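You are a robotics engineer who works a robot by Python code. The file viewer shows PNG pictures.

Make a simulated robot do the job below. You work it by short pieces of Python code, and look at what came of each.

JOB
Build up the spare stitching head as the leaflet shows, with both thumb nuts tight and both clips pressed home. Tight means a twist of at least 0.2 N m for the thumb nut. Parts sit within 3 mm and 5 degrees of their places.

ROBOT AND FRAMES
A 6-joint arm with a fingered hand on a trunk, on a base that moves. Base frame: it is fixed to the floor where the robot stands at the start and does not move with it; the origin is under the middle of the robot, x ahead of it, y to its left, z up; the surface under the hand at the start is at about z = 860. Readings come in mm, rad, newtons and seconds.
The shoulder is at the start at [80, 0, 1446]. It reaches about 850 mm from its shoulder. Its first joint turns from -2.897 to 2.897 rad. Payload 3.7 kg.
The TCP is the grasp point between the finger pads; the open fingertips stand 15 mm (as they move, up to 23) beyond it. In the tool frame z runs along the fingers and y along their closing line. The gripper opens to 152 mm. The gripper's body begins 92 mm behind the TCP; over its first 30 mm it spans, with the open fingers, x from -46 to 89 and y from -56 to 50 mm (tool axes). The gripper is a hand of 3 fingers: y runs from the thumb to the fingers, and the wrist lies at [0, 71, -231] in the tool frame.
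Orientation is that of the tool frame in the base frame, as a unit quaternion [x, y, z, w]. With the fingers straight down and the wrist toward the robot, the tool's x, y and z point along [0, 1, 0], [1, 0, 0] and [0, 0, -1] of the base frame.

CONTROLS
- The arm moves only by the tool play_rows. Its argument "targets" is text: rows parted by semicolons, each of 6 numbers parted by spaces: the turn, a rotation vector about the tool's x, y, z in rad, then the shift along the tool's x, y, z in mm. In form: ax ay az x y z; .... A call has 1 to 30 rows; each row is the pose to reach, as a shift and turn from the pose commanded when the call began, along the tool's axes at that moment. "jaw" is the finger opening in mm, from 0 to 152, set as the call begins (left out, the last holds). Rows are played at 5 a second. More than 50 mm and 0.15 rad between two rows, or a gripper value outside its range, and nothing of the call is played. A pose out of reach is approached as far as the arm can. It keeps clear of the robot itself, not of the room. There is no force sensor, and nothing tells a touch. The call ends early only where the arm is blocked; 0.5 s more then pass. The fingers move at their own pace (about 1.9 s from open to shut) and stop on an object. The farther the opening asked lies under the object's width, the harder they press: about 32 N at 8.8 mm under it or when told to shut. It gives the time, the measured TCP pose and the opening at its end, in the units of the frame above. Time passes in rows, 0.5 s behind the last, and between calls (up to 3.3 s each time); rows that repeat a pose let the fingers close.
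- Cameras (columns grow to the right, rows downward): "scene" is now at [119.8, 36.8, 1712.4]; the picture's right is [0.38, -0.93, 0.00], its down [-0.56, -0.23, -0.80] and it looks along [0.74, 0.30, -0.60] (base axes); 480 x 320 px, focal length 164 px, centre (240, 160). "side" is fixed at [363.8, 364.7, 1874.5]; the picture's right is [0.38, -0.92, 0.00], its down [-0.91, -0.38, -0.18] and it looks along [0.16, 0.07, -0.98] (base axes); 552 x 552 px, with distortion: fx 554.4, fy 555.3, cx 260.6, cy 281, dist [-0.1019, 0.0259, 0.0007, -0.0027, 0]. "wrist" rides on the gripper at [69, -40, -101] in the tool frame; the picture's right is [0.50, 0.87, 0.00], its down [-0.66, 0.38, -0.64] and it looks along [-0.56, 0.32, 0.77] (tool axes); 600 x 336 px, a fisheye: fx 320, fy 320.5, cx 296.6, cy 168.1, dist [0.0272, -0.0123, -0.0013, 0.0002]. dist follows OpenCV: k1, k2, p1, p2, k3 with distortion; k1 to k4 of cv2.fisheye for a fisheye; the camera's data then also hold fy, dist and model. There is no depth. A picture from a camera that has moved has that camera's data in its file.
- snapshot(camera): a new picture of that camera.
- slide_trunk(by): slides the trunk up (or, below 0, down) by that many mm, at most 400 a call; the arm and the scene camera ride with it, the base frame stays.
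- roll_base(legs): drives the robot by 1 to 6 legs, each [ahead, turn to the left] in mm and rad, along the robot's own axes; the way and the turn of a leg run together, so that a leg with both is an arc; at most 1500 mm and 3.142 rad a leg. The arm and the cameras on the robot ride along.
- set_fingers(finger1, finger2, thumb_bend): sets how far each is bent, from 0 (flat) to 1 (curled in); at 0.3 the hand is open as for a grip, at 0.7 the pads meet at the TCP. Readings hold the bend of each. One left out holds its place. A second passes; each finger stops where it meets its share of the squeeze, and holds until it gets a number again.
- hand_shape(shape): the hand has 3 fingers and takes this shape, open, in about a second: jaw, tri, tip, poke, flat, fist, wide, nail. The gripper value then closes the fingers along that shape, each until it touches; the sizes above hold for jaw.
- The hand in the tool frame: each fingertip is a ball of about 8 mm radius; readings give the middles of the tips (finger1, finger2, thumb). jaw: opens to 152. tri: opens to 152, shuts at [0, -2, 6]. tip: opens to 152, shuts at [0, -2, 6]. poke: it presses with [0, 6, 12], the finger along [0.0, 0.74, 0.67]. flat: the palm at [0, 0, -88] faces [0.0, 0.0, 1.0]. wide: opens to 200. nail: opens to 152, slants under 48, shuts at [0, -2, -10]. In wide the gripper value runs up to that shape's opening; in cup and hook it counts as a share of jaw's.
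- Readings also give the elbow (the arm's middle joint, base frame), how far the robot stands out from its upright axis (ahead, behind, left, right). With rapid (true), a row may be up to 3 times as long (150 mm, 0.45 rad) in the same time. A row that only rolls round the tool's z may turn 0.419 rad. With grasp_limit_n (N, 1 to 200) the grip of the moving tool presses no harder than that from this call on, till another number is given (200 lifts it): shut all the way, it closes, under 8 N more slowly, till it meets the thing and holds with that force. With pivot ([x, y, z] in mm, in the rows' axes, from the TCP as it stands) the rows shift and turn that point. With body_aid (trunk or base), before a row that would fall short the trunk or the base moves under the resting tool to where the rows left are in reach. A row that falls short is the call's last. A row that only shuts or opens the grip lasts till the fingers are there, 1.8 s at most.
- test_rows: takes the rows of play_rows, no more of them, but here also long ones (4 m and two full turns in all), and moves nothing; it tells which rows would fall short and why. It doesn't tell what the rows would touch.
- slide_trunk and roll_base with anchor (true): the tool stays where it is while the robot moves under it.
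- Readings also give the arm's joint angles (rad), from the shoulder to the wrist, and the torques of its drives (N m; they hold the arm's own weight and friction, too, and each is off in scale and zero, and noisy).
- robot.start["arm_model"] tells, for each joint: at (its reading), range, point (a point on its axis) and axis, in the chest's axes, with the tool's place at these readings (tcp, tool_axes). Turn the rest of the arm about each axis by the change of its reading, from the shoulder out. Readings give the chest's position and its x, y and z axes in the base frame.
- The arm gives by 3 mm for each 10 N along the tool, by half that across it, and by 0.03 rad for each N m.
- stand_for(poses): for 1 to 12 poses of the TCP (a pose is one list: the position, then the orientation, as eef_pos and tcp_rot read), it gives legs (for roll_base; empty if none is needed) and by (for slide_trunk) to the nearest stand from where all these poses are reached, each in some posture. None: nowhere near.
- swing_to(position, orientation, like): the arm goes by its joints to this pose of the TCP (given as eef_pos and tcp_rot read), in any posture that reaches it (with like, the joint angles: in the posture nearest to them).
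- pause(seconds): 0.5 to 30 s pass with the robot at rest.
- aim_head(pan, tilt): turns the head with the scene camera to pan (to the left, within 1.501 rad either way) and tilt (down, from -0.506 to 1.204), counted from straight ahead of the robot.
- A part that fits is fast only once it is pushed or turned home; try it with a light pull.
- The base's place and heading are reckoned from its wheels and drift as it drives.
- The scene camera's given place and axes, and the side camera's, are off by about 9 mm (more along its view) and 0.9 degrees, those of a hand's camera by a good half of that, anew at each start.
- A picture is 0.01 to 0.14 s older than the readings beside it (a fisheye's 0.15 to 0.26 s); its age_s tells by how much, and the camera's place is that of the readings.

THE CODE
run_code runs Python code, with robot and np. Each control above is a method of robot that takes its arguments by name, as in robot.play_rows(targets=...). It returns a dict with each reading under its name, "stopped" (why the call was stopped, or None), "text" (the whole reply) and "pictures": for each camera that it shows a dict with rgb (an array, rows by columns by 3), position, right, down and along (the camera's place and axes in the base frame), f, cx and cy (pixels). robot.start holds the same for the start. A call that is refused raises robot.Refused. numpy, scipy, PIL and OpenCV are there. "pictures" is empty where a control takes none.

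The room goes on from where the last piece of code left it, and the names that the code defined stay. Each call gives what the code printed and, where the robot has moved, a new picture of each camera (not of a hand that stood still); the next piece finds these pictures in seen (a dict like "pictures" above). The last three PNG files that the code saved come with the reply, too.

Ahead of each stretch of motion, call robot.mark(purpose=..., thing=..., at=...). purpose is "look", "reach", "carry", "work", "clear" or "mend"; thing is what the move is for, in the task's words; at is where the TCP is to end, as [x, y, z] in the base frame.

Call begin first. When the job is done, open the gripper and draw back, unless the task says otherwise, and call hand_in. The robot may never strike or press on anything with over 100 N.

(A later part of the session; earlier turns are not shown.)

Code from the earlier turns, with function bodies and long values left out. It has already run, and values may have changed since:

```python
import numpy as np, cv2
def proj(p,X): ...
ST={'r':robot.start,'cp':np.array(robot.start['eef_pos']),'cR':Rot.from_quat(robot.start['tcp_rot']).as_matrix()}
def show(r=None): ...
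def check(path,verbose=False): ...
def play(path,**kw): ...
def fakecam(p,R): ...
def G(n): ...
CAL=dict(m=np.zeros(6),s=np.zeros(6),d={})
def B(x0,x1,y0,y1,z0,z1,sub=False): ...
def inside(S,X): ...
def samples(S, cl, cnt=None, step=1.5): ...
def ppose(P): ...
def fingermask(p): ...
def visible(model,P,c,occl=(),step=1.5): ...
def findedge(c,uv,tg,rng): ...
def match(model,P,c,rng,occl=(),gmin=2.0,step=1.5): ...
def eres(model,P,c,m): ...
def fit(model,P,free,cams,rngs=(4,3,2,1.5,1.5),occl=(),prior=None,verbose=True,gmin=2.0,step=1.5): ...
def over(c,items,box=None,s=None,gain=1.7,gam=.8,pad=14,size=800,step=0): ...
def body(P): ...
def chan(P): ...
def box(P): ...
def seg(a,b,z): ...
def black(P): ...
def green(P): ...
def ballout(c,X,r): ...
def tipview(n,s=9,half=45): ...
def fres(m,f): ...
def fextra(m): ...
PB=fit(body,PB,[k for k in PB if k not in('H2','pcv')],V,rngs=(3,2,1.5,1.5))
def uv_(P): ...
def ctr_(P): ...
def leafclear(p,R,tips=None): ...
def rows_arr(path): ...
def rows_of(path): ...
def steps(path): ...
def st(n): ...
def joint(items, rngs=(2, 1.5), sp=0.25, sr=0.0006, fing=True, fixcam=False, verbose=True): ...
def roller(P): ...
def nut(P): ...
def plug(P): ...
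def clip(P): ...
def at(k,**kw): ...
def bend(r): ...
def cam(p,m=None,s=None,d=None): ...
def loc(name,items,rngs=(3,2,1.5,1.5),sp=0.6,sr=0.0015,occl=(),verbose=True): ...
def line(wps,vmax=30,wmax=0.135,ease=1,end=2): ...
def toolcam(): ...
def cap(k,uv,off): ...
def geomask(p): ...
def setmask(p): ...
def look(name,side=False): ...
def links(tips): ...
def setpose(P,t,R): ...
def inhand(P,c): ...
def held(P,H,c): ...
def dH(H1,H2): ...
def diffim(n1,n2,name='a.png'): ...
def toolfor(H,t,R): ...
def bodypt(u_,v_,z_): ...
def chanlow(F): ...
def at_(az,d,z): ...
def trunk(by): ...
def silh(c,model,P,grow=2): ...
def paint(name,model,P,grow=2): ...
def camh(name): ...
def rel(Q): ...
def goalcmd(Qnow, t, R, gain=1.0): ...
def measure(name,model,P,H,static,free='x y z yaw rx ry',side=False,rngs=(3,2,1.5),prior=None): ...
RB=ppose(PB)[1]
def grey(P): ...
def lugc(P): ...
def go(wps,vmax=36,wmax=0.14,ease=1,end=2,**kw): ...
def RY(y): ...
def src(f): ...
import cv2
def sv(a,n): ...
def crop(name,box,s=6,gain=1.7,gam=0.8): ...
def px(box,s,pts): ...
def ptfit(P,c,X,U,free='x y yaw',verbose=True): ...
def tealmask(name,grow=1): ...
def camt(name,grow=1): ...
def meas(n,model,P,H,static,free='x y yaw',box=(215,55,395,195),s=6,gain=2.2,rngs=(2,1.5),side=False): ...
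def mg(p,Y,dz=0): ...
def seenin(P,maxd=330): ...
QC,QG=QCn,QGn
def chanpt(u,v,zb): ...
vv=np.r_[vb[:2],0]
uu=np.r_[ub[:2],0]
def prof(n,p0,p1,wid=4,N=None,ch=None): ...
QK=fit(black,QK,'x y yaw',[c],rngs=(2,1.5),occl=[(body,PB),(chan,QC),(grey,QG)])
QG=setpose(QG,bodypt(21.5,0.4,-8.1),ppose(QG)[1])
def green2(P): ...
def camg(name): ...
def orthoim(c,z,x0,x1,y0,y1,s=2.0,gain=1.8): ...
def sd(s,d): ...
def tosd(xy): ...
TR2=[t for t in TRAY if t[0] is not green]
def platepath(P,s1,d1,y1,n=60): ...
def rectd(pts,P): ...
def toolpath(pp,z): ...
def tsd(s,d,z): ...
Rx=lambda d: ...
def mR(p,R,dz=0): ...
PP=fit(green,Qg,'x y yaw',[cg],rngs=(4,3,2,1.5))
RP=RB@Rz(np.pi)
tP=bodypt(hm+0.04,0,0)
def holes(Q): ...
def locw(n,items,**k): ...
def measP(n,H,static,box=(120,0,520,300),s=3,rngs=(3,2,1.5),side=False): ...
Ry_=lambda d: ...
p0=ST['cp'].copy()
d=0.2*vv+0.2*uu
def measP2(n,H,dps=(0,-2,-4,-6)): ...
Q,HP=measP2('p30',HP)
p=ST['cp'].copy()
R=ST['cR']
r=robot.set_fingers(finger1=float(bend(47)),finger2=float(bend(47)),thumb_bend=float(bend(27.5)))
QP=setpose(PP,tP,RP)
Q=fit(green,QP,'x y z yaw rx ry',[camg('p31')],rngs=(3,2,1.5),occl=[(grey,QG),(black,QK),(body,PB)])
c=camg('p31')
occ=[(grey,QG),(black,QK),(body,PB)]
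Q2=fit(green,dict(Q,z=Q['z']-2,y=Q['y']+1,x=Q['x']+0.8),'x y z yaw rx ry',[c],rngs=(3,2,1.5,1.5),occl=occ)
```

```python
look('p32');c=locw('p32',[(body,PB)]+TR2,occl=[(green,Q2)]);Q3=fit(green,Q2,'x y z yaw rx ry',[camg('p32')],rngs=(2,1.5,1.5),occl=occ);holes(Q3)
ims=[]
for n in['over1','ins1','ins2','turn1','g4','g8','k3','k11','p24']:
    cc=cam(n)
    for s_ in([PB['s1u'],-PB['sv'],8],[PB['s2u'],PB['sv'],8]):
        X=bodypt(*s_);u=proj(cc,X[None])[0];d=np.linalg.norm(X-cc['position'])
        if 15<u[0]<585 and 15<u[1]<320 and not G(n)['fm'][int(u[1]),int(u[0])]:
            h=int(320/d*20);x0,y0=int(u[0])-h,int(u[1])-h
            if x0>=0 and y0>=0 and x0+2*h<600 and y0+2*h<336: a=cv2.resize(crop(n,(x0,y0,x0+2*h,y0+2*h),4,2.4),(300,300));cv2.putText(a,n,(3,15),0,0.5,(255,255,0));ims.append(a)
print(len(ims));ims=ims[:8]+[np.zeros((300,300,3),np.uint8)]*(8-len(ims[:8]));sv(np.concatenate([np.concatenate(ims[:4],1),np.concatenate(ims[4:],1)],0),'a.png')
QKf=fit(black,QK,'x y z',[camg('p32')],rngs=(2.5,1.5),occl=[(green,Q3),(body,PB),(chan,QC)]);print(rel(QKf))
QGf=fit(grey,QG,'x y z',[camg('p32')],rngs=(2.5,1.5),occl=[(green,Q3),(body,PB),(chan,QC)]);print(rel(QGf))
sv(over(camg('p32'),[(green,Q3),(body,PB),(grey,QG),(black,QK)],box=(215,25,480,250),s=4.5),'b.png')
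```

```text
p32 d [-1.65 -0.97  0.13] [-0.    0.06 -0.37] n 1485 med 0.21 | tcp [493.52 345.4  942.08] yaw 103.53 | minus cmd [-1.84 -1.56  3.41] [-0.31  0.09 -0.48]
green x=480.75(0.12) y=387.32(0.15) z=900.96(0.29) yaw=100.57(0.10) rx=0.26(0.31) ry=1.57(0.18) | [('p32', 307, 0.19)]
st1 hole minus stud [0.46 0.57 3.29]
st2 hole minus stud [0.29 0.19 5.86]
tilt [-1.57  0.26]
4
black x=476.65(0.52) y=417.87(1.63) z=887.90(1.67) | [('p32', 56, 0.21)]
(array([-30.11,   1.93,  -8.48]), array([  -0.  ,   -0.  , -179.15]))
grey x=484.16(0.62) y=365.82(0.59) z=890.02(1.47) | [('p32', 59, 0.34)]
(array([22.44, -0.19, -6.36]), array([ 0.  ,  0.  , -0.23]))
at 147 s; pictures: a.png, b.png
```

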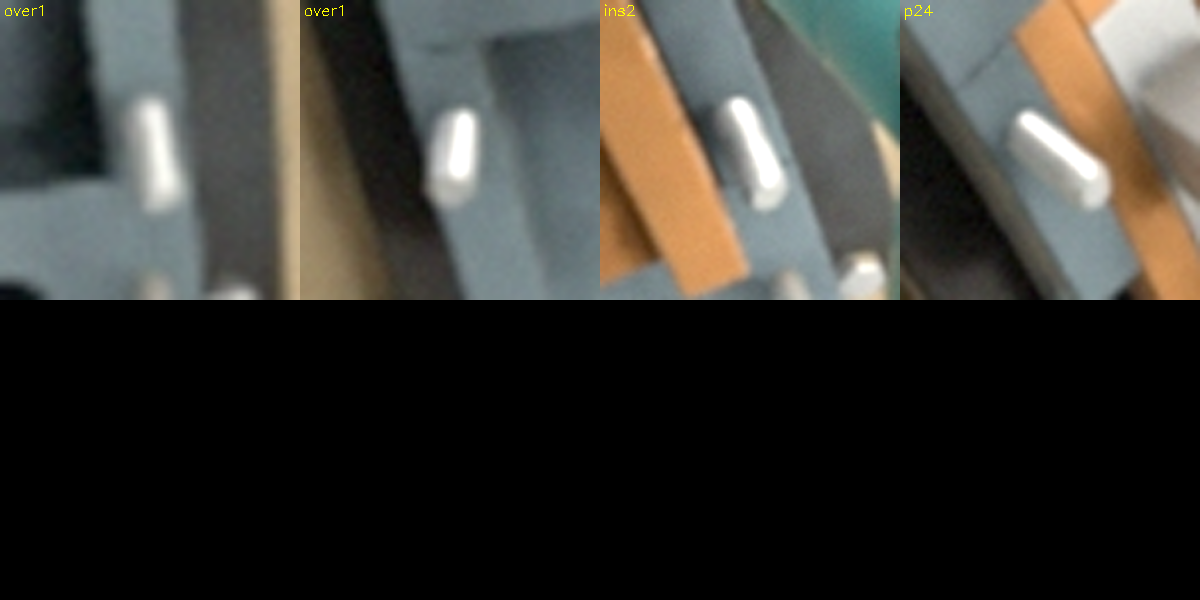

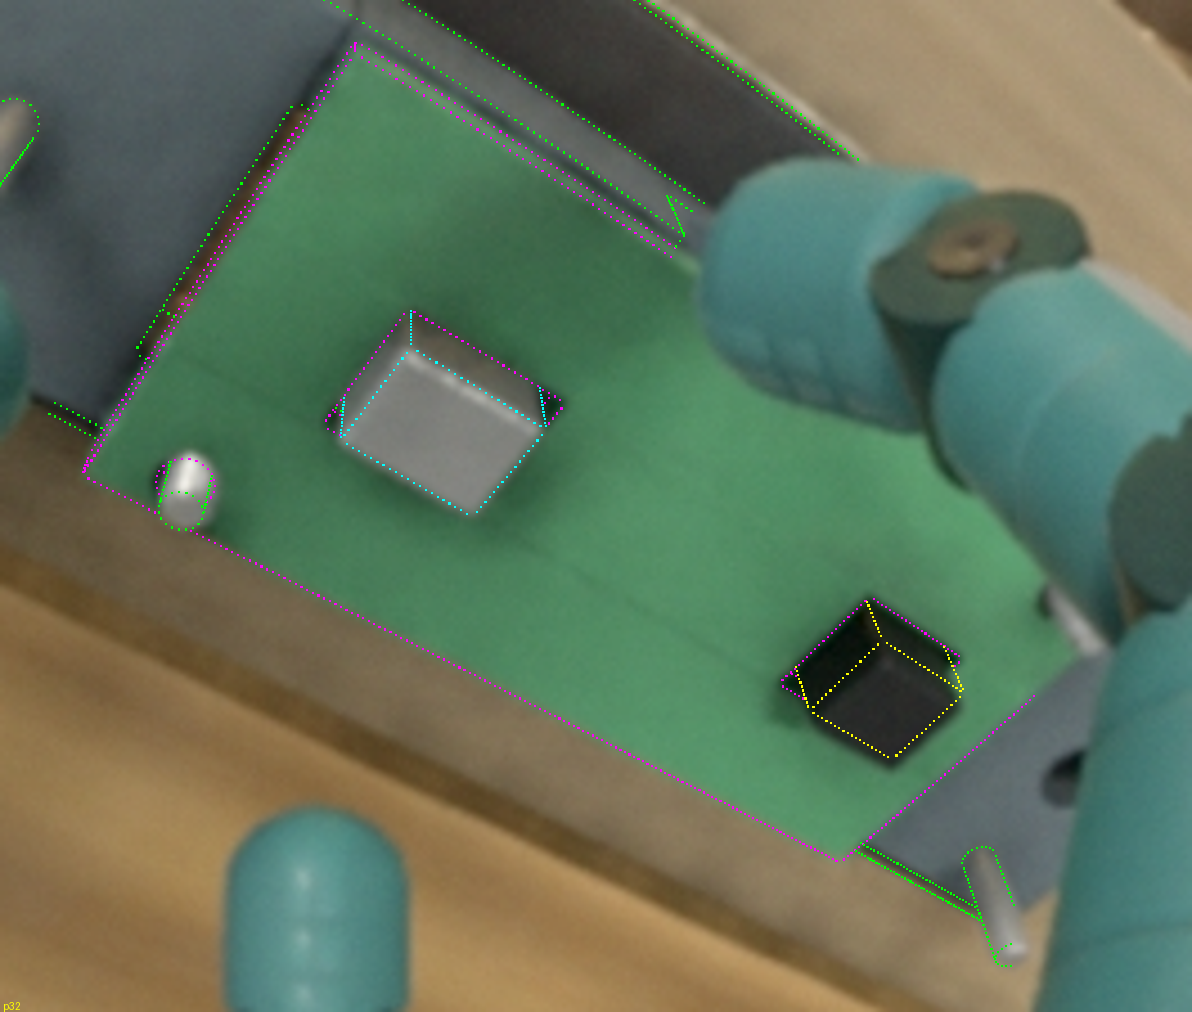

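```python
pc_=bodypt(-1.5,6,0);off=np.array([-1.8,-0.5,0]);R=RY(130.8)
robot.mark(purpose='work',thing='green plate',at=[float(pc_[0]),float(pc_[1]),917.0])
pp_=np.r_[pc_[:2],0]-off
wps=[(pp_+[0,0,934],R),(pp_+[0,0,922],R)]
path=line(wps,vmax=20,ease=1,end=1);path+=[(pp_+[0,0,z],R) for z in(918,914,910.5)];print(len(path),check(path))
play(path,jaw=34);show()
look('p33');c=locw('p33',[(body,PB)]+TR2,occl=[(green,QP)])
Q=fit(green,QP,'x y z yaw rx ry',[camg('p33')],rngs=(4,3,2,1.5),occl=occ);holes(Q)
sv(over(camg('p33'),[(green,Q),(body,PB),(grey,QG),(black,QK)],box=(130,0,450,240),s=4),'a.png')
```

```text
9 0.08984329868480723
t 149.6 stopped None p [485.9 391.  921.4] yaw 130.9 tilt 0.1 err [-1.78  0.02 10.9 ] [ 0.04 -0.11  0.06] gap 35.8 bend [0.62, 0.62, 0.61] tips [[22.4, 11.8, 5.1], [-20.9, 12.0, 5.1], [-0.6, -24.7, 6.4]] q [-0.028, 0.026, 0.0, 1.73, -0.702, -1.672, -1.735] chest [128.0, 212.5, 1476.6]
p33 d [0.62 0.59 0.07] [ 0.06 -0.01  0.03] n 1000 med 0.21 | tcp [486.53 391.43 920.2 ] yaw 130.83 | minus cmd [-1.15  0.45  9.7 ] [ 0.16 -0.23  0.03]
green x=480.50(0.09) y=388.07(0.15) z=898.26(0.31) yaw=98.62(0.15) rx=-2.17(0.60) ry=-1.50(0.28) | [('p33', 170, 0.31)]
st1 hole minus stud [-1.1   2.2   2.32]
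st2 hole minus stud [ 0.3  -1.64  1.45]
tilt [ 1.5  -2.17]
at 150 s; pictures: scene, wrist, side, a.png
```

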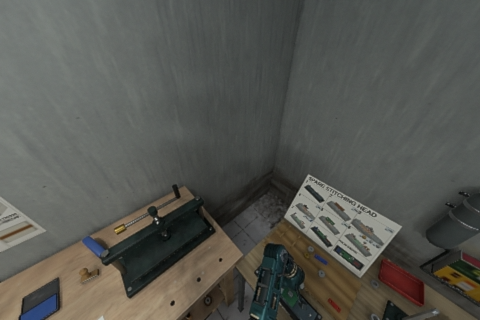

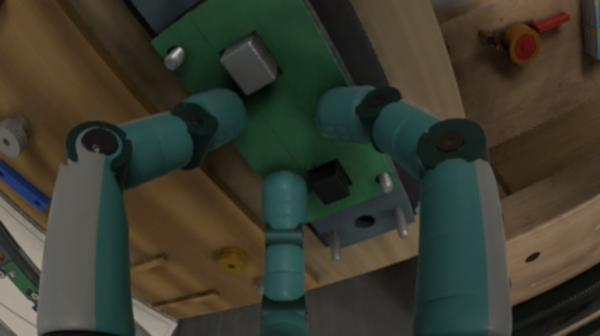

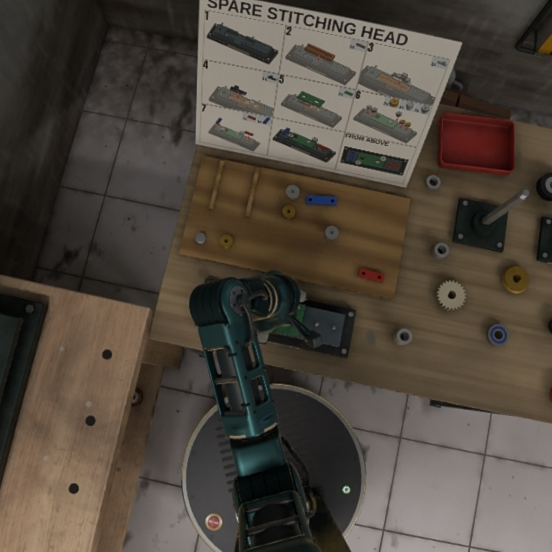

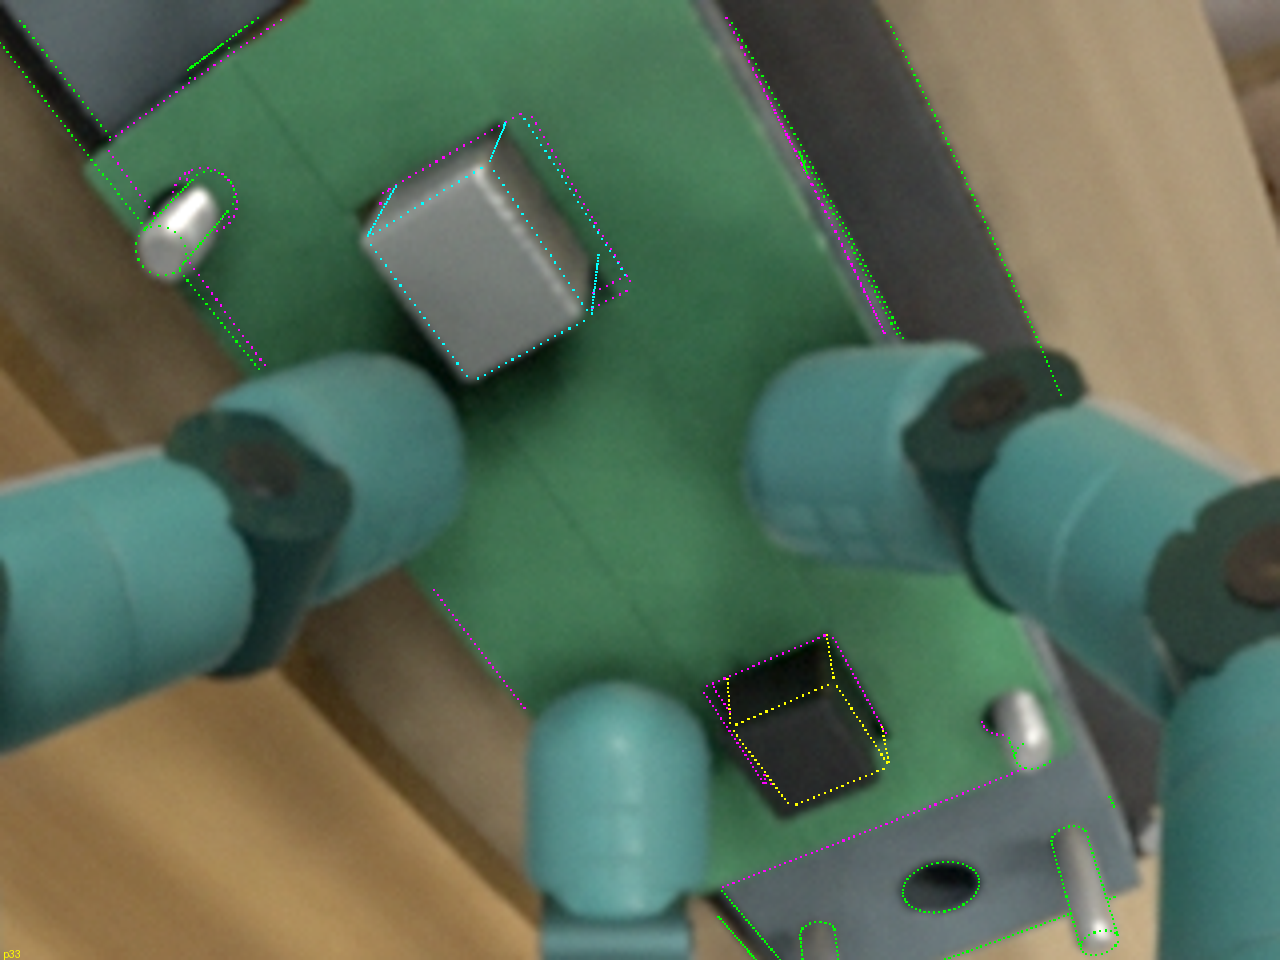

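```python
Q=fit(green,Q3,'x y z yaw rx ry',[camg('p33')],rngs=(4,3,2,1.5),occl=occ);holes(Q)
sv(over(camg('p33'),[(green,Q),(body,PB),(grey,QG),(black,QK)],box=(130,0,450,240),s=4),'a.png')
QKf=fit(black,QK,'x y z',[camg('p33'),camg('p32')],rngs=(3,2,1.5),occl=[(green,Q),(body,PB),(chan,QC)]);print(rel(QKf))
QGf=fit(grey,QG,'x y z',[camg('p33'),camg('p32')],rngs=(3,2,1.5),occl=[(green,Q),(body,PB),(chan,QC)]);print(rel(QGf))
sv(crop('p33',(140,10,300,110),8,2.4),'b.png');sv(crop('p33',(290,140,430,240),8,2.6),'c.png')
```

```text
green x=481.31(0.07) y=387.54(0.09) z=899.59(0.22) yaw=100.44(0.10) rx=-0.76(0.42) ry=-0.63(0.20) | [('p33', 193, 0.25)]
st1 hole minus stud [0.28 1.28 3.46]
st2 hole minus stud [0.25 0.66 2.97]
tilt [ 0.63 -0.76]
black x=476.15(0.38) y=416.05(1.28) z=889.68(1.26) | [('p33', 42, 0.63), ('p32', 56, 0.31)]
(array([-28.42,   1.11,  -6.7 ]), array([  -0.  ,   -0.  , -179.15]))
grey x=485.40(0.17) y=366.91(0.19) z=887.45(0.52) | [('p33', 71, 0.52), ('p32', 64, 0.55)]
(array([21.59,  1.23, -8.93]), array([ 0.  ,  0.  , -0.23]))
at 150 s; pictures: a.png, b.png, c.png
```

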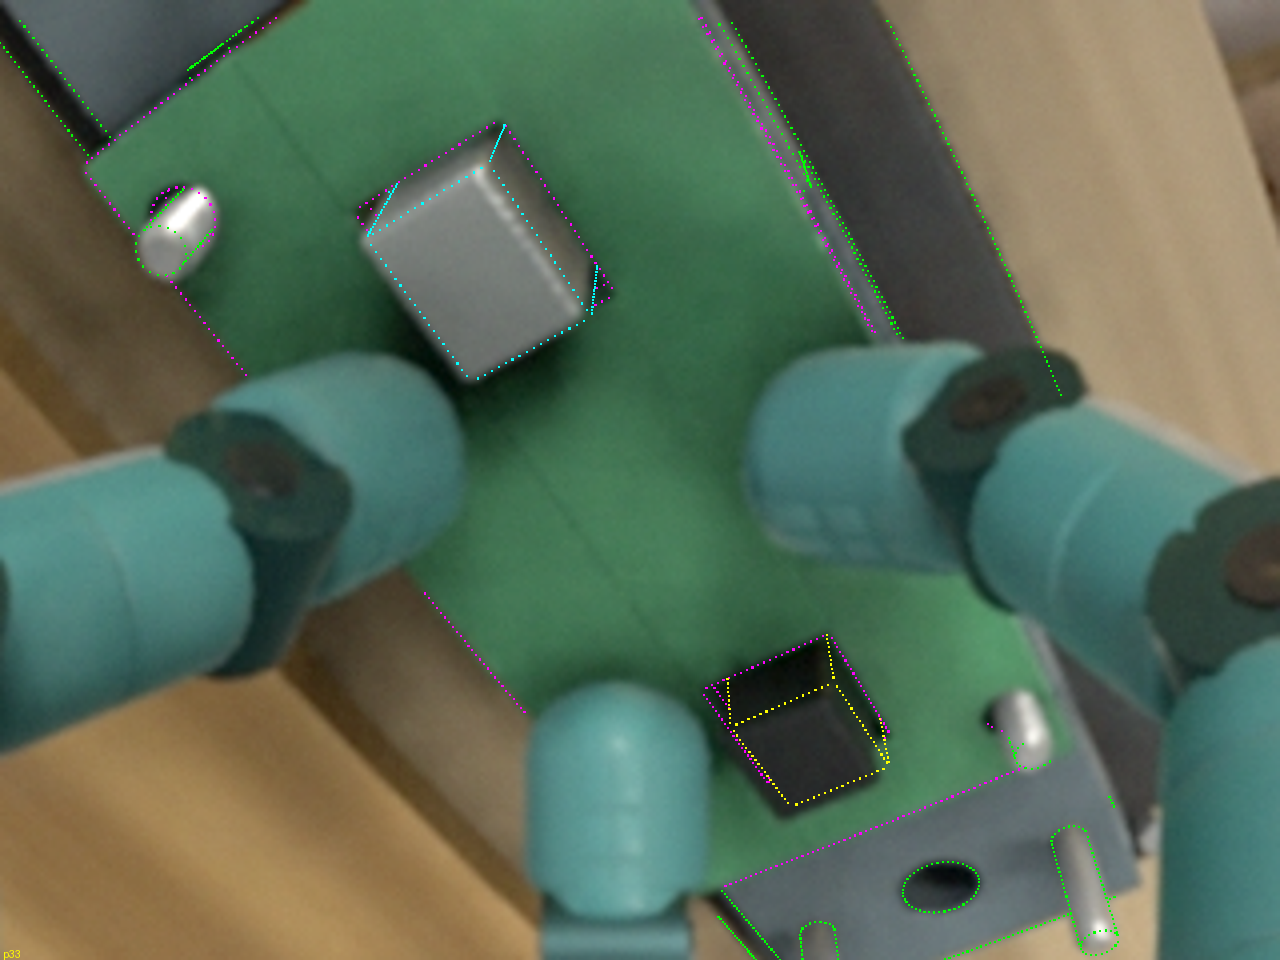

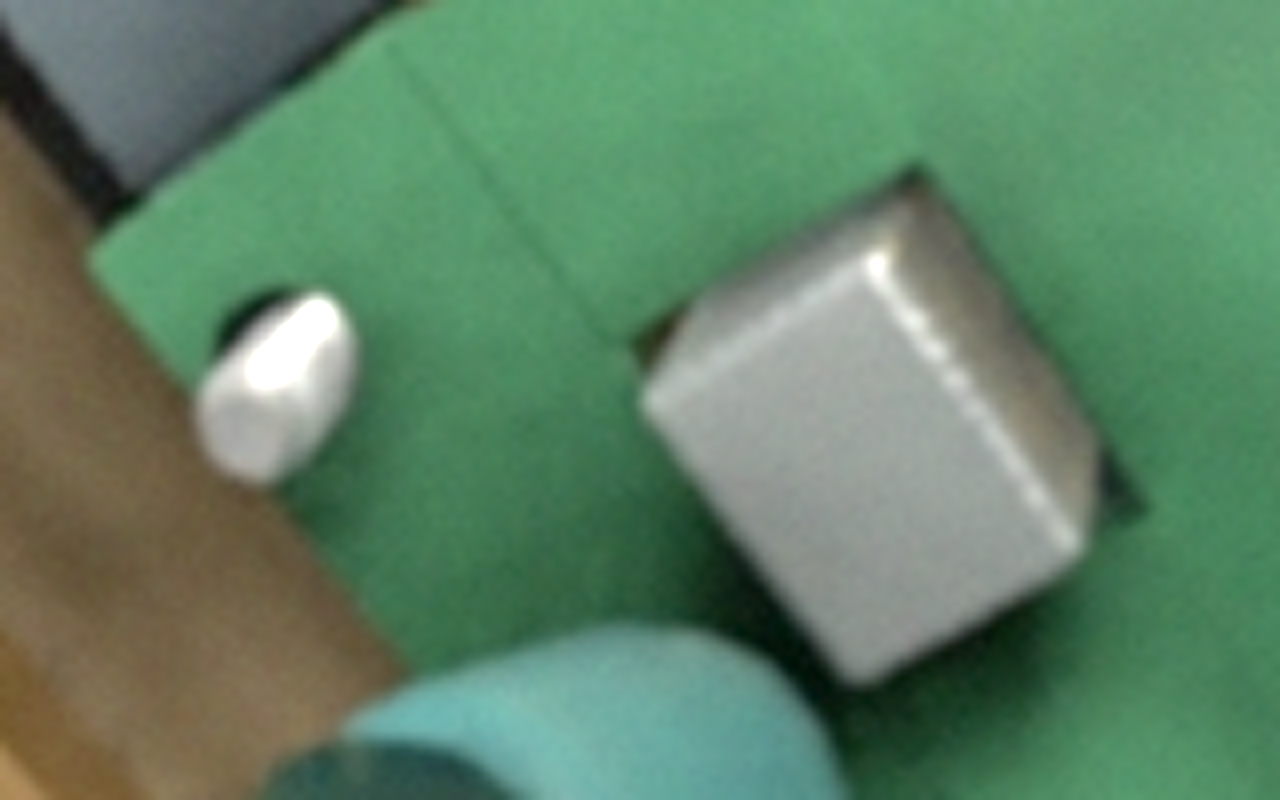

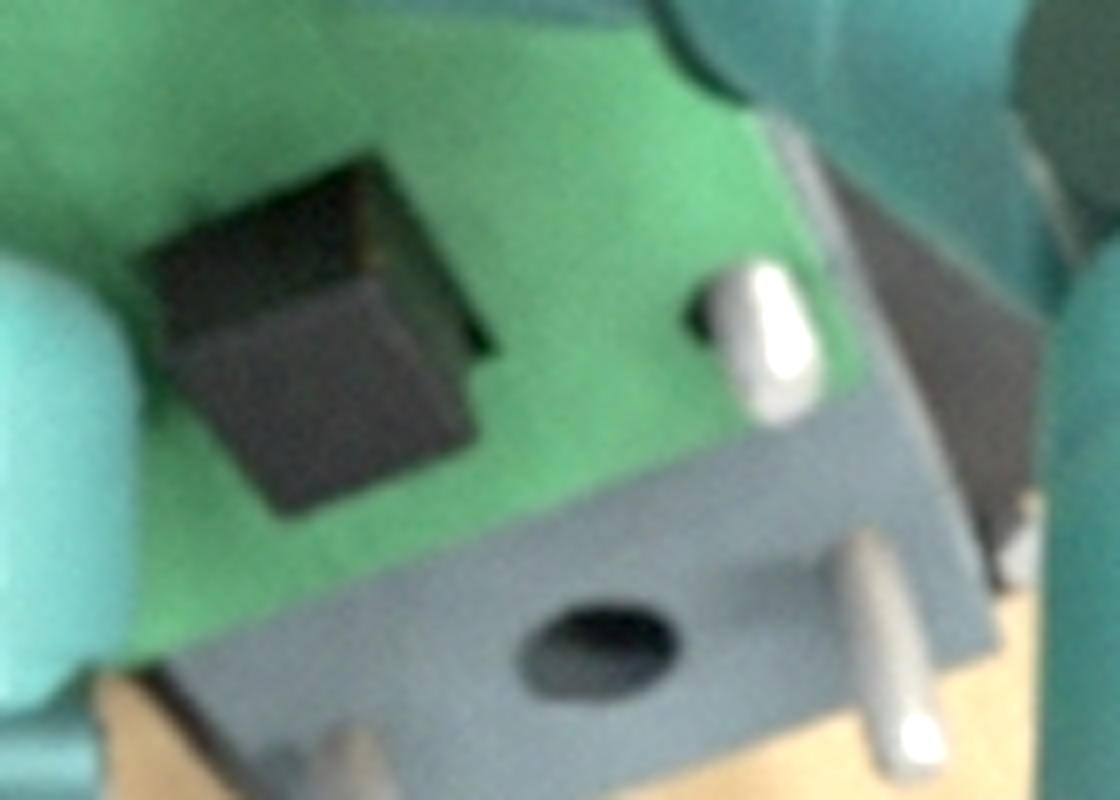

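```python
def lugbox(P): return [B(-P['L']/2,P['L']/2,-P['W']/2,P['W']/2,-P['h'],0)]
def mklug(Q,h):
    t,Rm=ppose(Q);X=t+Rm@np.array([(Q['a']+Q['b'])/2,0,Q['h3']]);return setpose(dict(L=Q['b']-Q['a'],W=Q['lw'],h=h,x=0,y=0,z=0,yaw=0,rx=0.,ry=0.),X,Rm)
LK=mklug(QK,6);LG=mklug(QG,6);print(rel(LK)[0],rel(LG)[0])
tiles=[]
for n in['k11','p28','p29','p30','p31','p33']:
    cc=camg(n);u=proj(cc,ppose(LK)[0][None])[0];x0,y0=int(u[0])-32,int(u[1])-36;bx=(x0,y0,x0+64,y0+64)
    a=over(cc,[(lugbox,LK)],box=bx,s=7,gain=3.5);tiles.append(np.concatenate([a,crop(n,bx,7,3.5)],0));print(n,bx,np.round(RB.T@(cc['position']-bodypt(0,0,0)),0))
sv(np.concatenate(tiles[:3],1),'a.png');sv(np.concatenate(tiles[3:],1),'b.png')
```

```text
[-36.94  -0.2   14.69] [31.61  0.36 14.86]
k11 (249, 79, 313, 143) [ 39.  -7. 144.]
p28 (384, 171, 448, 235) [ 65. -69. 132.]
p29 (386, 176, 450, 240) [ 66. -68. 128.]
p30 (390, 185, 454, 249) [ 66. -67. 121.]
p31 (379, 144, 443, 208) [ 78. -62. 149.]
p33 (300, 150, 364, 214) [ 62. -37. 125.]
at 150 s; pictures: a.png, b.png
```

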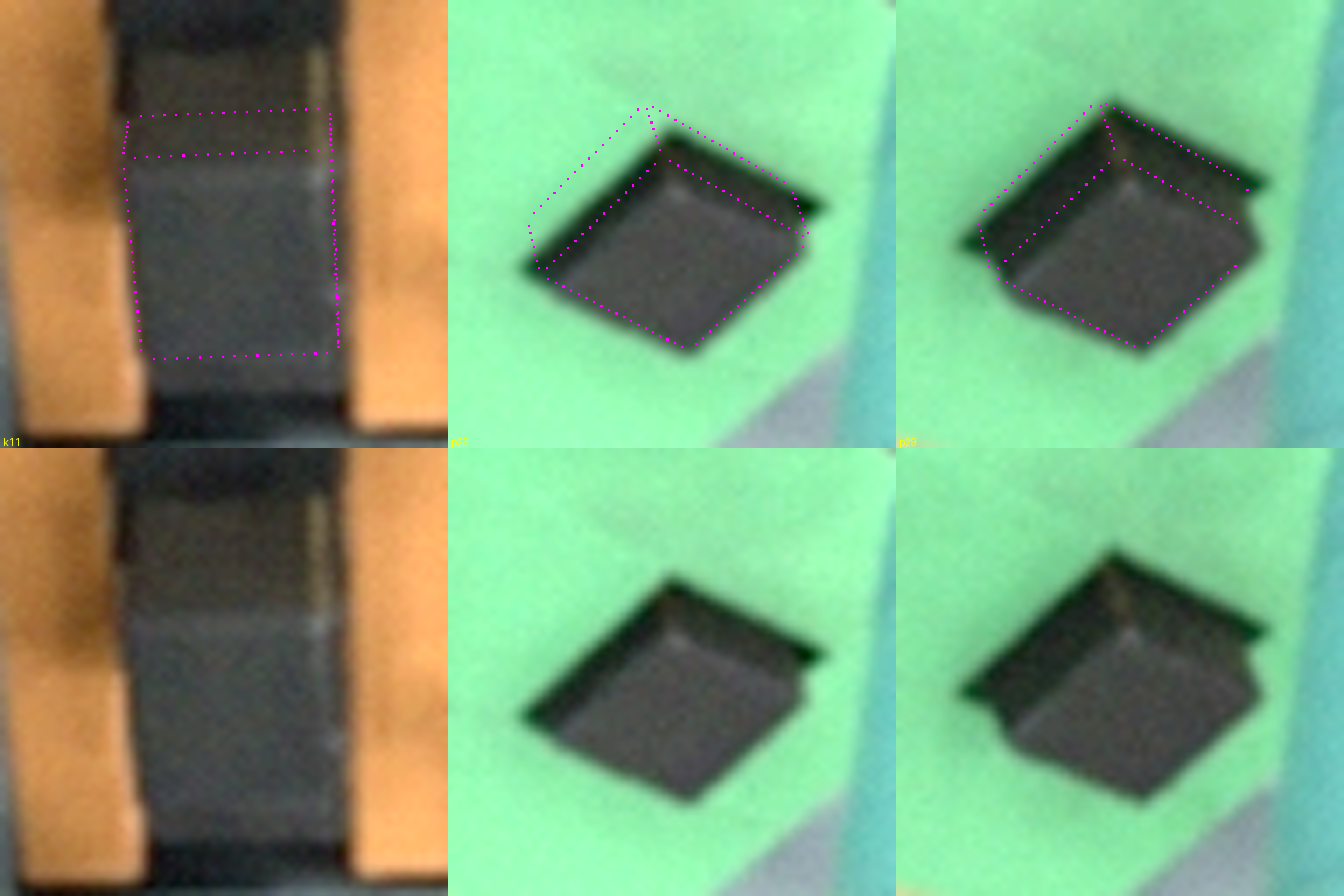

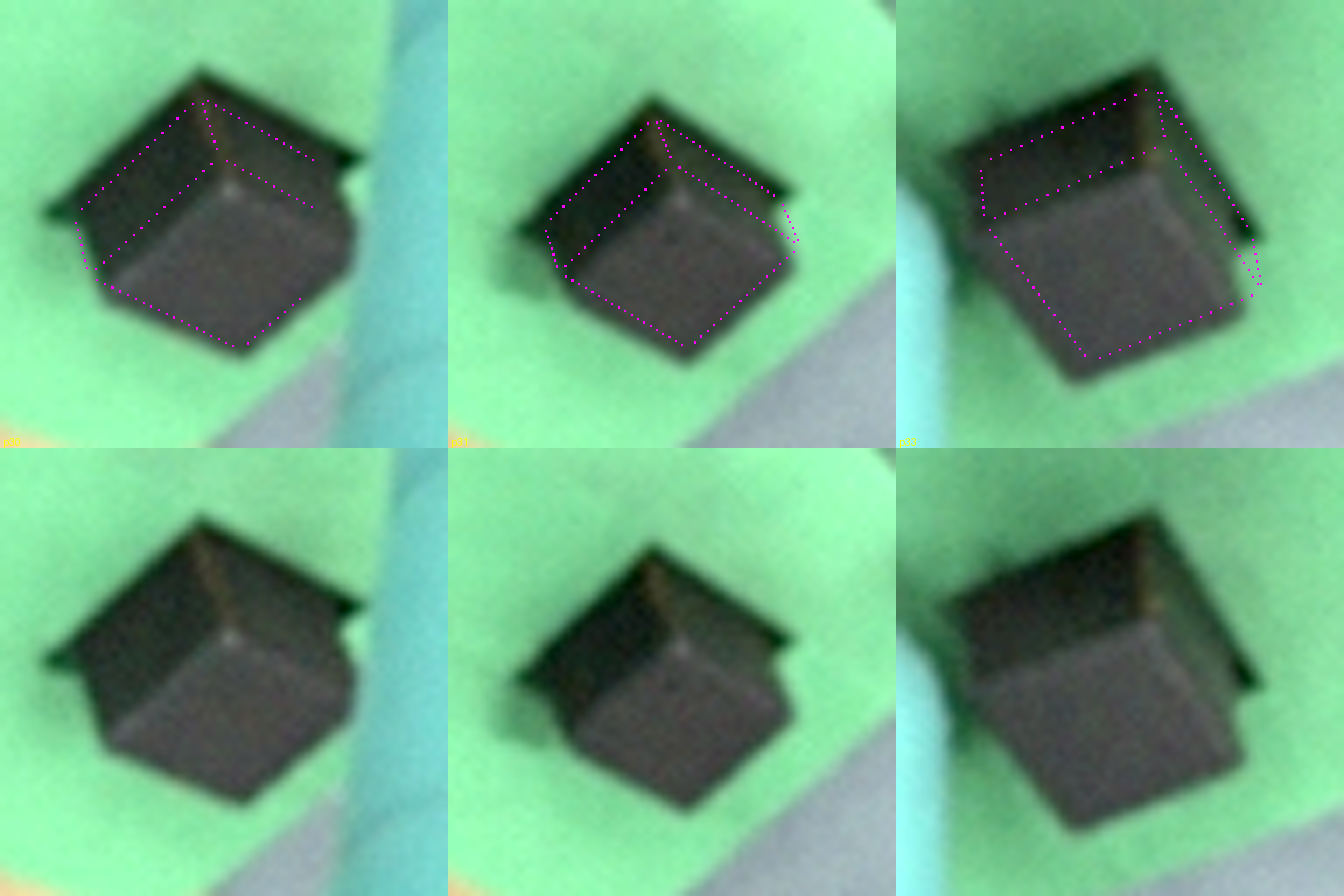

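```python
def bodyortho(n,z,u0=-70,u1=70,v0=-32,v1=32,s=8,gain=2.6,c=None):
    c=c or cam(n);us=np.arange(u0,u1,1/s);vs=np.arange(v1,v0,-1/s);Uu,Vv=np.meshgrid(us,vs)
    X=bodypt(0,0,0)+np.c_[Uu.ravel(),Vv.ravel(),np.full(Uu.size,z)]@RB.T;U=proj(c,X).reshape(Uu.shape+(2,)).astype(np.float32)
    return cv2.remap(c['rgb'].astype(np.float32),U[...,0],U[...,1],cv2.INTER_LANCZOS4),us,vs
names=[n for n in['p1_s','p6_s','p11_s','p12_s','p13_s']]
A=np.mean([bodyortho(n,0)[0] for n in['p11_s','p12_s','p13_s']],0);_,us,vs=bodyortho('p13_s',0)
def tone(a,g=2.6): return np.ascontiguousarray(np.clip(255*np.clip(a*g/255,0,1)**0.8,0,255).astype(np.uint8))
a=tone(A)
for u_ in range(-60,61,10): cv2.line(a,(int((u_+70)*8),0),(int((u_+70)*8),10),(255,255,0),1);cv2.putText(a,str(u_),(int((u_+70)*8)-10,24),0,0.4,(255,255,0))
sv(a,'a.png')
pr=A[np.abs(vs)<4].mean(0)
print(np.round(np.c_[us,pr][::8],0).astype(int).tolist())
sv(np.concatenate([crop(n,(235,0,325,150),6,3.2) for n in['k10','k11']],1),'b.png')
```

```text
[[-70, 50, 57, 59], [-69, 49, 57, 59], [-68, 49, 56, 58], [-67, 49, 56, 58], [-66, 51, 57, 59], [-65, 51, 56, 58], [-64, 47, 49, 50], [-63, 37, 36, 35], [-62, 28, 24, 21], [-61, 30, 23, 17], [-60, 38, 28, 21], [-59, 40, 30, 23], [-58, 34, 25, 19], [-57, 26, 19, 15], [-56, 21, 17, 15], [-55, 20, 18, 17], [-54, 19, 18, 18], [-53, 19, 19, 19], [-52, 19, 19, 19], [-51, 18, 18, 18], [-50, 17, 17, 17], [-49, 16, 16, 16], [-48, 16, 16, 16], [-47, 15, 15, 15], [-46, 16, 15, 15], [-45, 17, 17, 17], [-44, 20, 19, 20], [-43, 21, 21, 21], [-42, 21, 21, 21], [-41, 21, 22, 21], [-40, 22, 22, 22], [-39, 22, 22, 22], [-38, 22, 22, 21], [-37, 21, 21, 21], [-36, 21, 21, 21], [-35, 21, 21, 21], [-34, 21, 21, 21], [-33, 21, 21, 20], [-32, 21, 21, 20], [-31, 22, 22, 21], [-30, 24, 24, 22], [-29,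 25, 24, 23], [-28, 23, 22, 22], [-27, 19, 19, 19], [-26, 16, 16, 16], [-25, 15, 15, 15], [-24, 16, 16, 16], [-23, 17, 17, 17], [-22, 18, 18, 18], [-21, 19, 19, 19], [-20, 19, 19, 19], [-19, 19, 19, 19], [-18, 19, 20, 19], [-17, 19, 19, 19], [-16, 19, 19, 19], [-15, 19, 20, 19], [-14, 19, 19, 19], [-13, 19, 19, 19], [-12, 19, 19, 19], [-11, 20, 19, 19], [-10, 20, 20, 20], [-9, 21, 21, 20], [-8, 21, 21, 21], [-7, 21, 21, 21], [-6, 21, 21, 21], [-5, 21, 21, 21], [-4, 23, 23, 23], [-3, 24, 24, 24], [-2, 23, 22, 22], [-1, 19, 19, 19], [0, 17, 17, 17], [1, 18, 17, 17], [2, 19, 19, 19], [3, 21, 21, 21], [4, 29, 29, 29], [5, 44, 43, 43], [6, 59, 58, 58], [7, 68, 68, 67], [8, 71, 71, 70], [9, 70, 70, 69], [10, 71, 71, 70], [11, 74, 74, 73], [12, 77, 76, 74], [13, 77, 76, 75], [14, 77, 77, 76], [15, 77, 77, 76], [16, 77, 77, 76], [17, 75, 75, 74], [18, 72, 72, 71], [19, 68, 68, 67], [20, 65, 65, 64], [21, 65, 65, 64], [22, 69, 69, 68], [23, 75, 75, 74], [24, 82, 82, 80], [25, 86, 86, 85], [26, 89, 88, 86], [27, 88, 88, 86], [28, 87, 87, 85], [29, 88, 87, 85], [30, 90, 89, 87], [31, 91, 90, 88], [32, 91, 90, 88], [33, 91, 90, 88], [34, 90, 89, 88], [35, 89, 88, 86], [36, 87, 86, 84], [37, 86, 85, 83], [38, 86, 85, 84], [39, 88, 87, 86], [40, 87, 86, 85], [41, 81, 80, 79], [42, 73, 72, 71], [43, 68, 67, 66], [44, 66, 66, 65], [45, 68, 67, 66], [46, 70, 69, 68], [47, 72, 72, 71], [48, 75, 74, 73], [49, 77, 76, 75], [50, 79, 78, 76], [51, 81, 78, 76], [52, 82, 77, 73], [53, 80, 72, 64], [54, 77, 63, 52], [55, 74, 55, 41], [56, 76, 53, 35], [57, 80, 53, 33], [58, 81, 54, 32], [59, 81, 55, 34], [60, 78, 55, 36], [61, 68, 50, 35], [62, 56, 45, 35], [63, 51, 46, 41], [64, 50, 50, 48], [65, 49, 52, 53], [66, 47, 52, 55], [67, 47, 53, 55], [68, 46, 53, 56], [69, 47, 53, 56]]
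at 150 s; pictures: a.png, b.png
```

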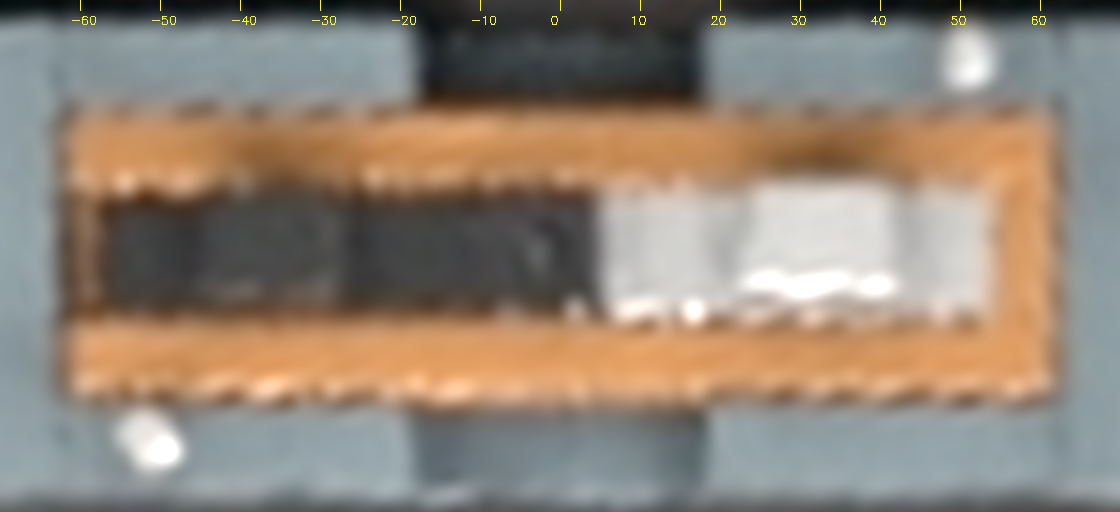

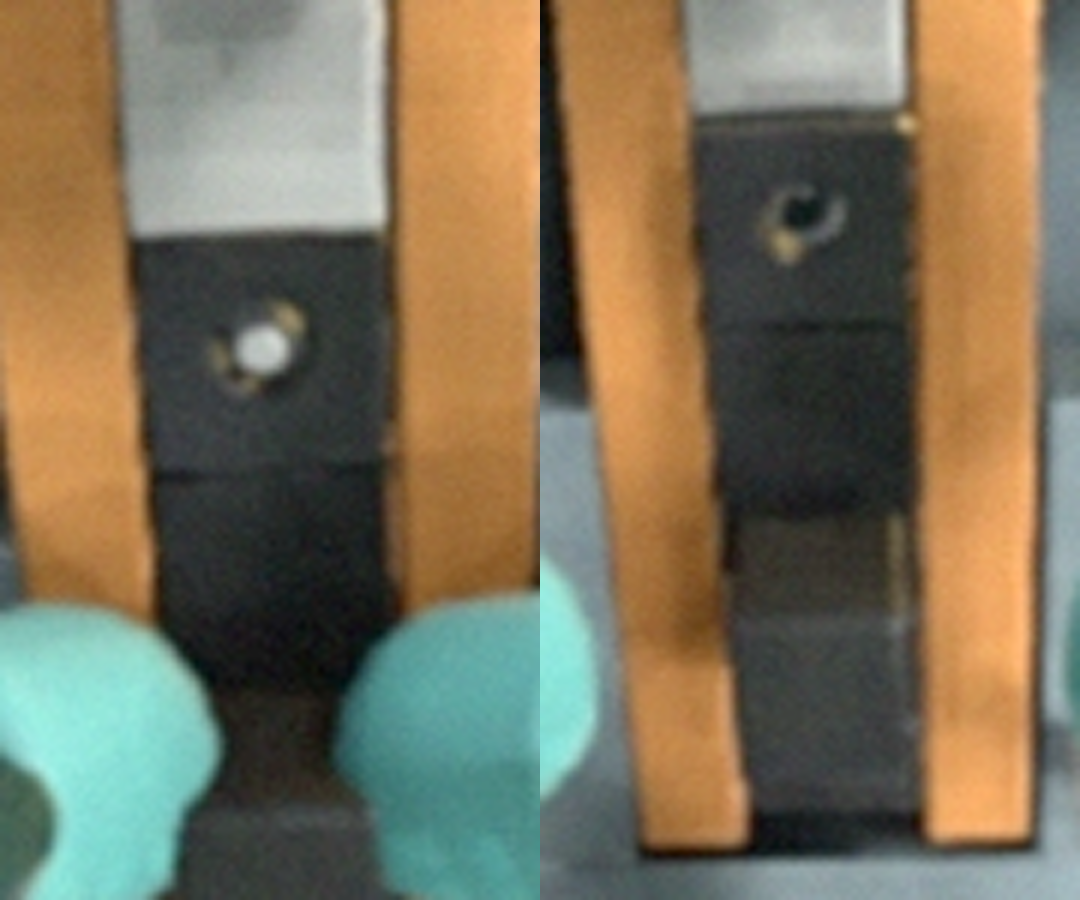

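```python
c=cam('p33');off=(c['tp']-ST['cp'])*[1,1,0];R=ST['cR']
def tb(u_,v_,z): return np.r_[bodypt(u_,v_,0)[:2],z]-off
robot.mark(purpose='mend',thing='black slider',at=[float(x) for x in np.r_[bodypt(-20.5,29,0)[:2],923]])
p0=ST['cp'];path=[(p0+[0,0,6],R),(p0+[0,0,11],R),(tb(-5,14,922),R),(tb(-11,25,921),R),(tb(-15,29,920),R)];print(check(path))
play(path);show()
Qg=dict(Q3);look('p34');c=locw('p34',[(body,PB)]+TR2,occl=[(green,Qg)])
Qg=fit(green,Qg,'x y z yaw rx ry',[camg('p34')],rngs=(4,3,2,1.5),occl=occ);holes(Qg)
print('tcp in body',RB.T@(c['tp']-bodypt(0,0,0)),'finger1',RB.T@(c['tp']+c['tR']@np.array(ST['r']['fingertips'][0])-bodypt(0,0,0)))
sv(over(camg('p34'),[(green,Qg),(body,PB),(grey,QG),(black,QK)],box=(200,0,480,220),s=4.5),'a.png')
```

```text
0.33501830065578275
t 150.9 stopped None p [505.9 408.3 923.6] yaw 130.8 tilt 0.3 err [-1.28  0.79  3.6 ] [-0.25  0.03 -0.05] gap 34.9 bend [0.61, 0.61, 0.61] tips [[21.9, 12.4, 5.8], [-22.4, 12.5, 6.1], [0.3, -26.6, 6.1]] q [-0.031, 0.099, 0.0, 1.655, -0.703, -1.677, -1.735] chest [131.2, 212.9, 1476.4]
p34 d [-1.8  -2.6   0.25] [-0.12  0.32  0.21] n 915 med 0.20 | tcp [503.71 403.88 923.41] yaw 130.94 | minus cmd [-3.47 -3.63  3.41] [-0.21  0.38  0.14]
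green x=481.65(0.10) y=385.73(0.51) z=900.61(0.25) yaw=100.82(0.17) rx=-1.53(0.77) ry=-1.16(0.49) | [('p34', 167, 0.13)]
st1 hole minus stud [2.29 0.94 4.63]
st2 hole minus stud [1.94 1.   3.85]
tilt [ 1.16 -1.53]
tcp in body [-11.41  25.97  27.03] finger1 [-11.     0.77  21.41]
at 151 s; pictures: scene, wrist, side, a.png
```

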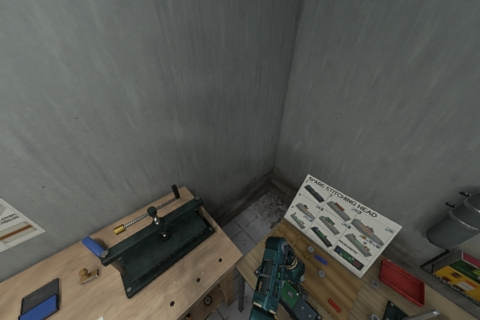

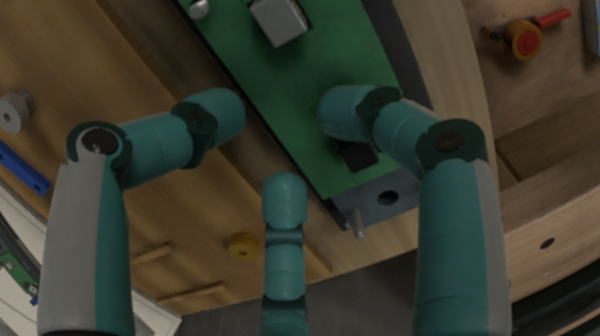

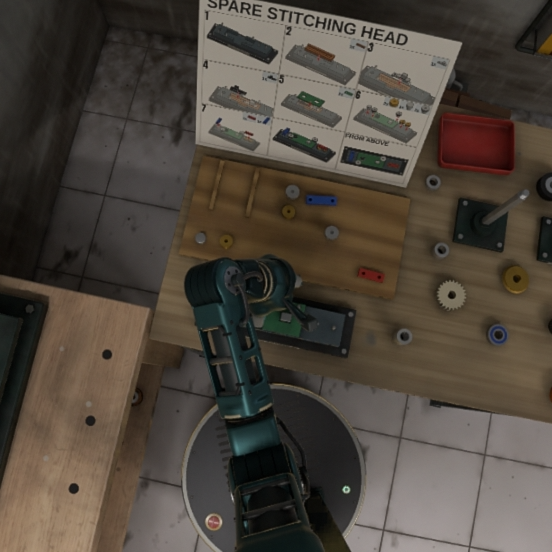

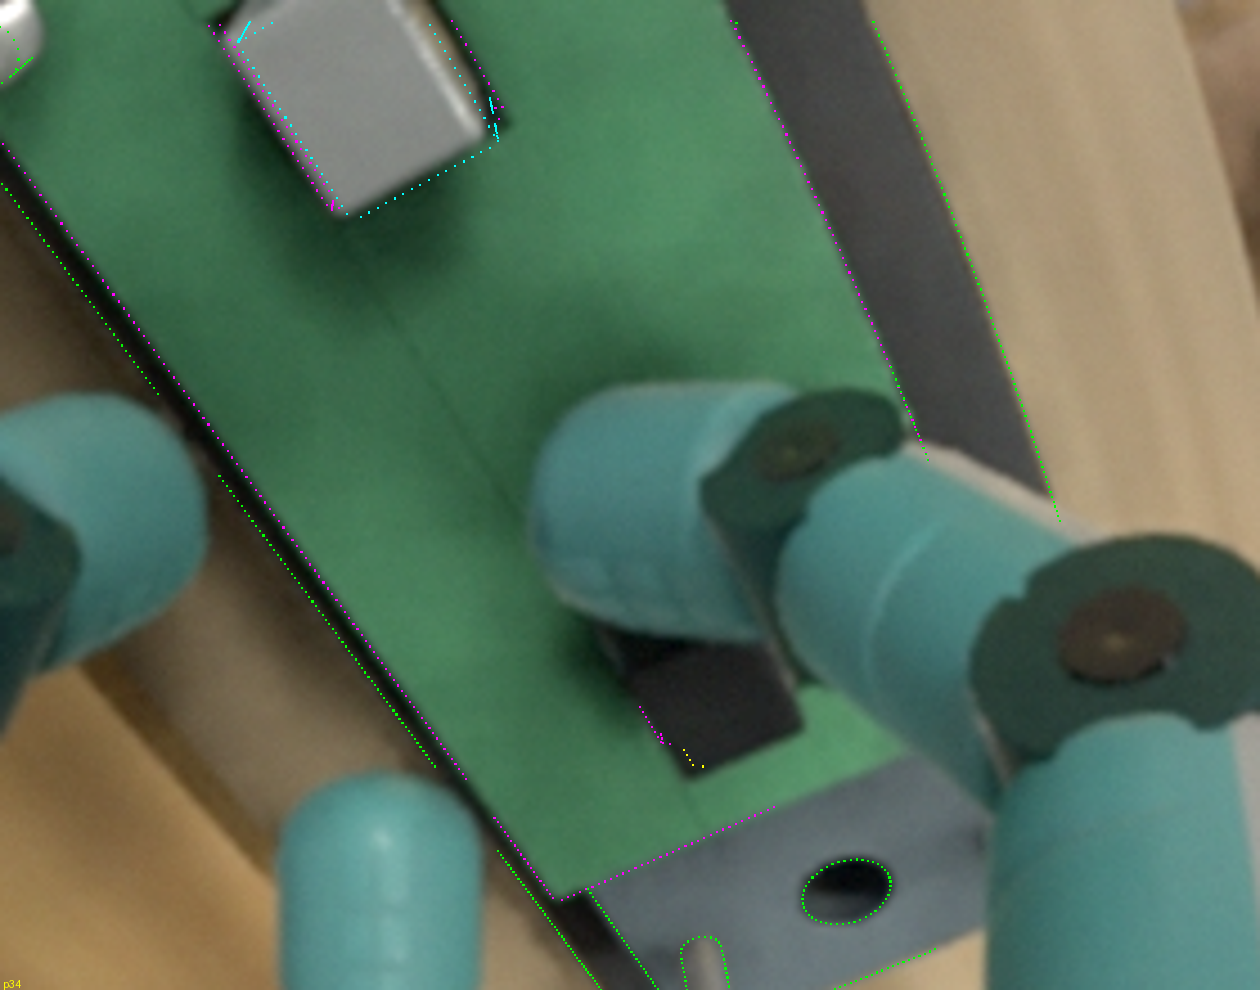

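```python
QG=setpose(QG,bodypt(22.1,0.9,-8.1),ppose(QG)[1])
Qref=setpose(PP,bodypt(0.55,0.8,3.6),RP)
CAL['d'].pop('p34');c=loc('p34',[(body,PB),(grey,QG),(green,Qref)]+TR2,rngs=(6,4,3,2,1.5),sp=1.5,sr=0.003)
print('tcp in body',RB.T@(c['tp']-bodypt(0,0,0)),'reading',RB.T@(np.array(ST['r']['eef_pos'])-bodypt(0,0,0)),'cmd',RB.T@(ST['cp']-bodypt(0,0,0)))
sv(over(camg('p34'),[(green,Qref),(body,PB),(grey,QG)]+TR2,box=(0,0,600,336),s=2.4),'a.png')
```

```text
p34 d [-2.07 -2.21 -0.14] [-0.14  0.17  0.1 ] n 1131 med 0.24 | tcp [503.44 404.27 923.02] yaw 130.83 | minus cmd [-3.74 -3.24  3.02] [-0.23  0.23  0.03]
tcp in body [-11.85  25.79  26.64] reading [-15.36  28.94  27.22] cmd [-14.35  30.05  23.62]
at 151 s; pictures: a.png
```

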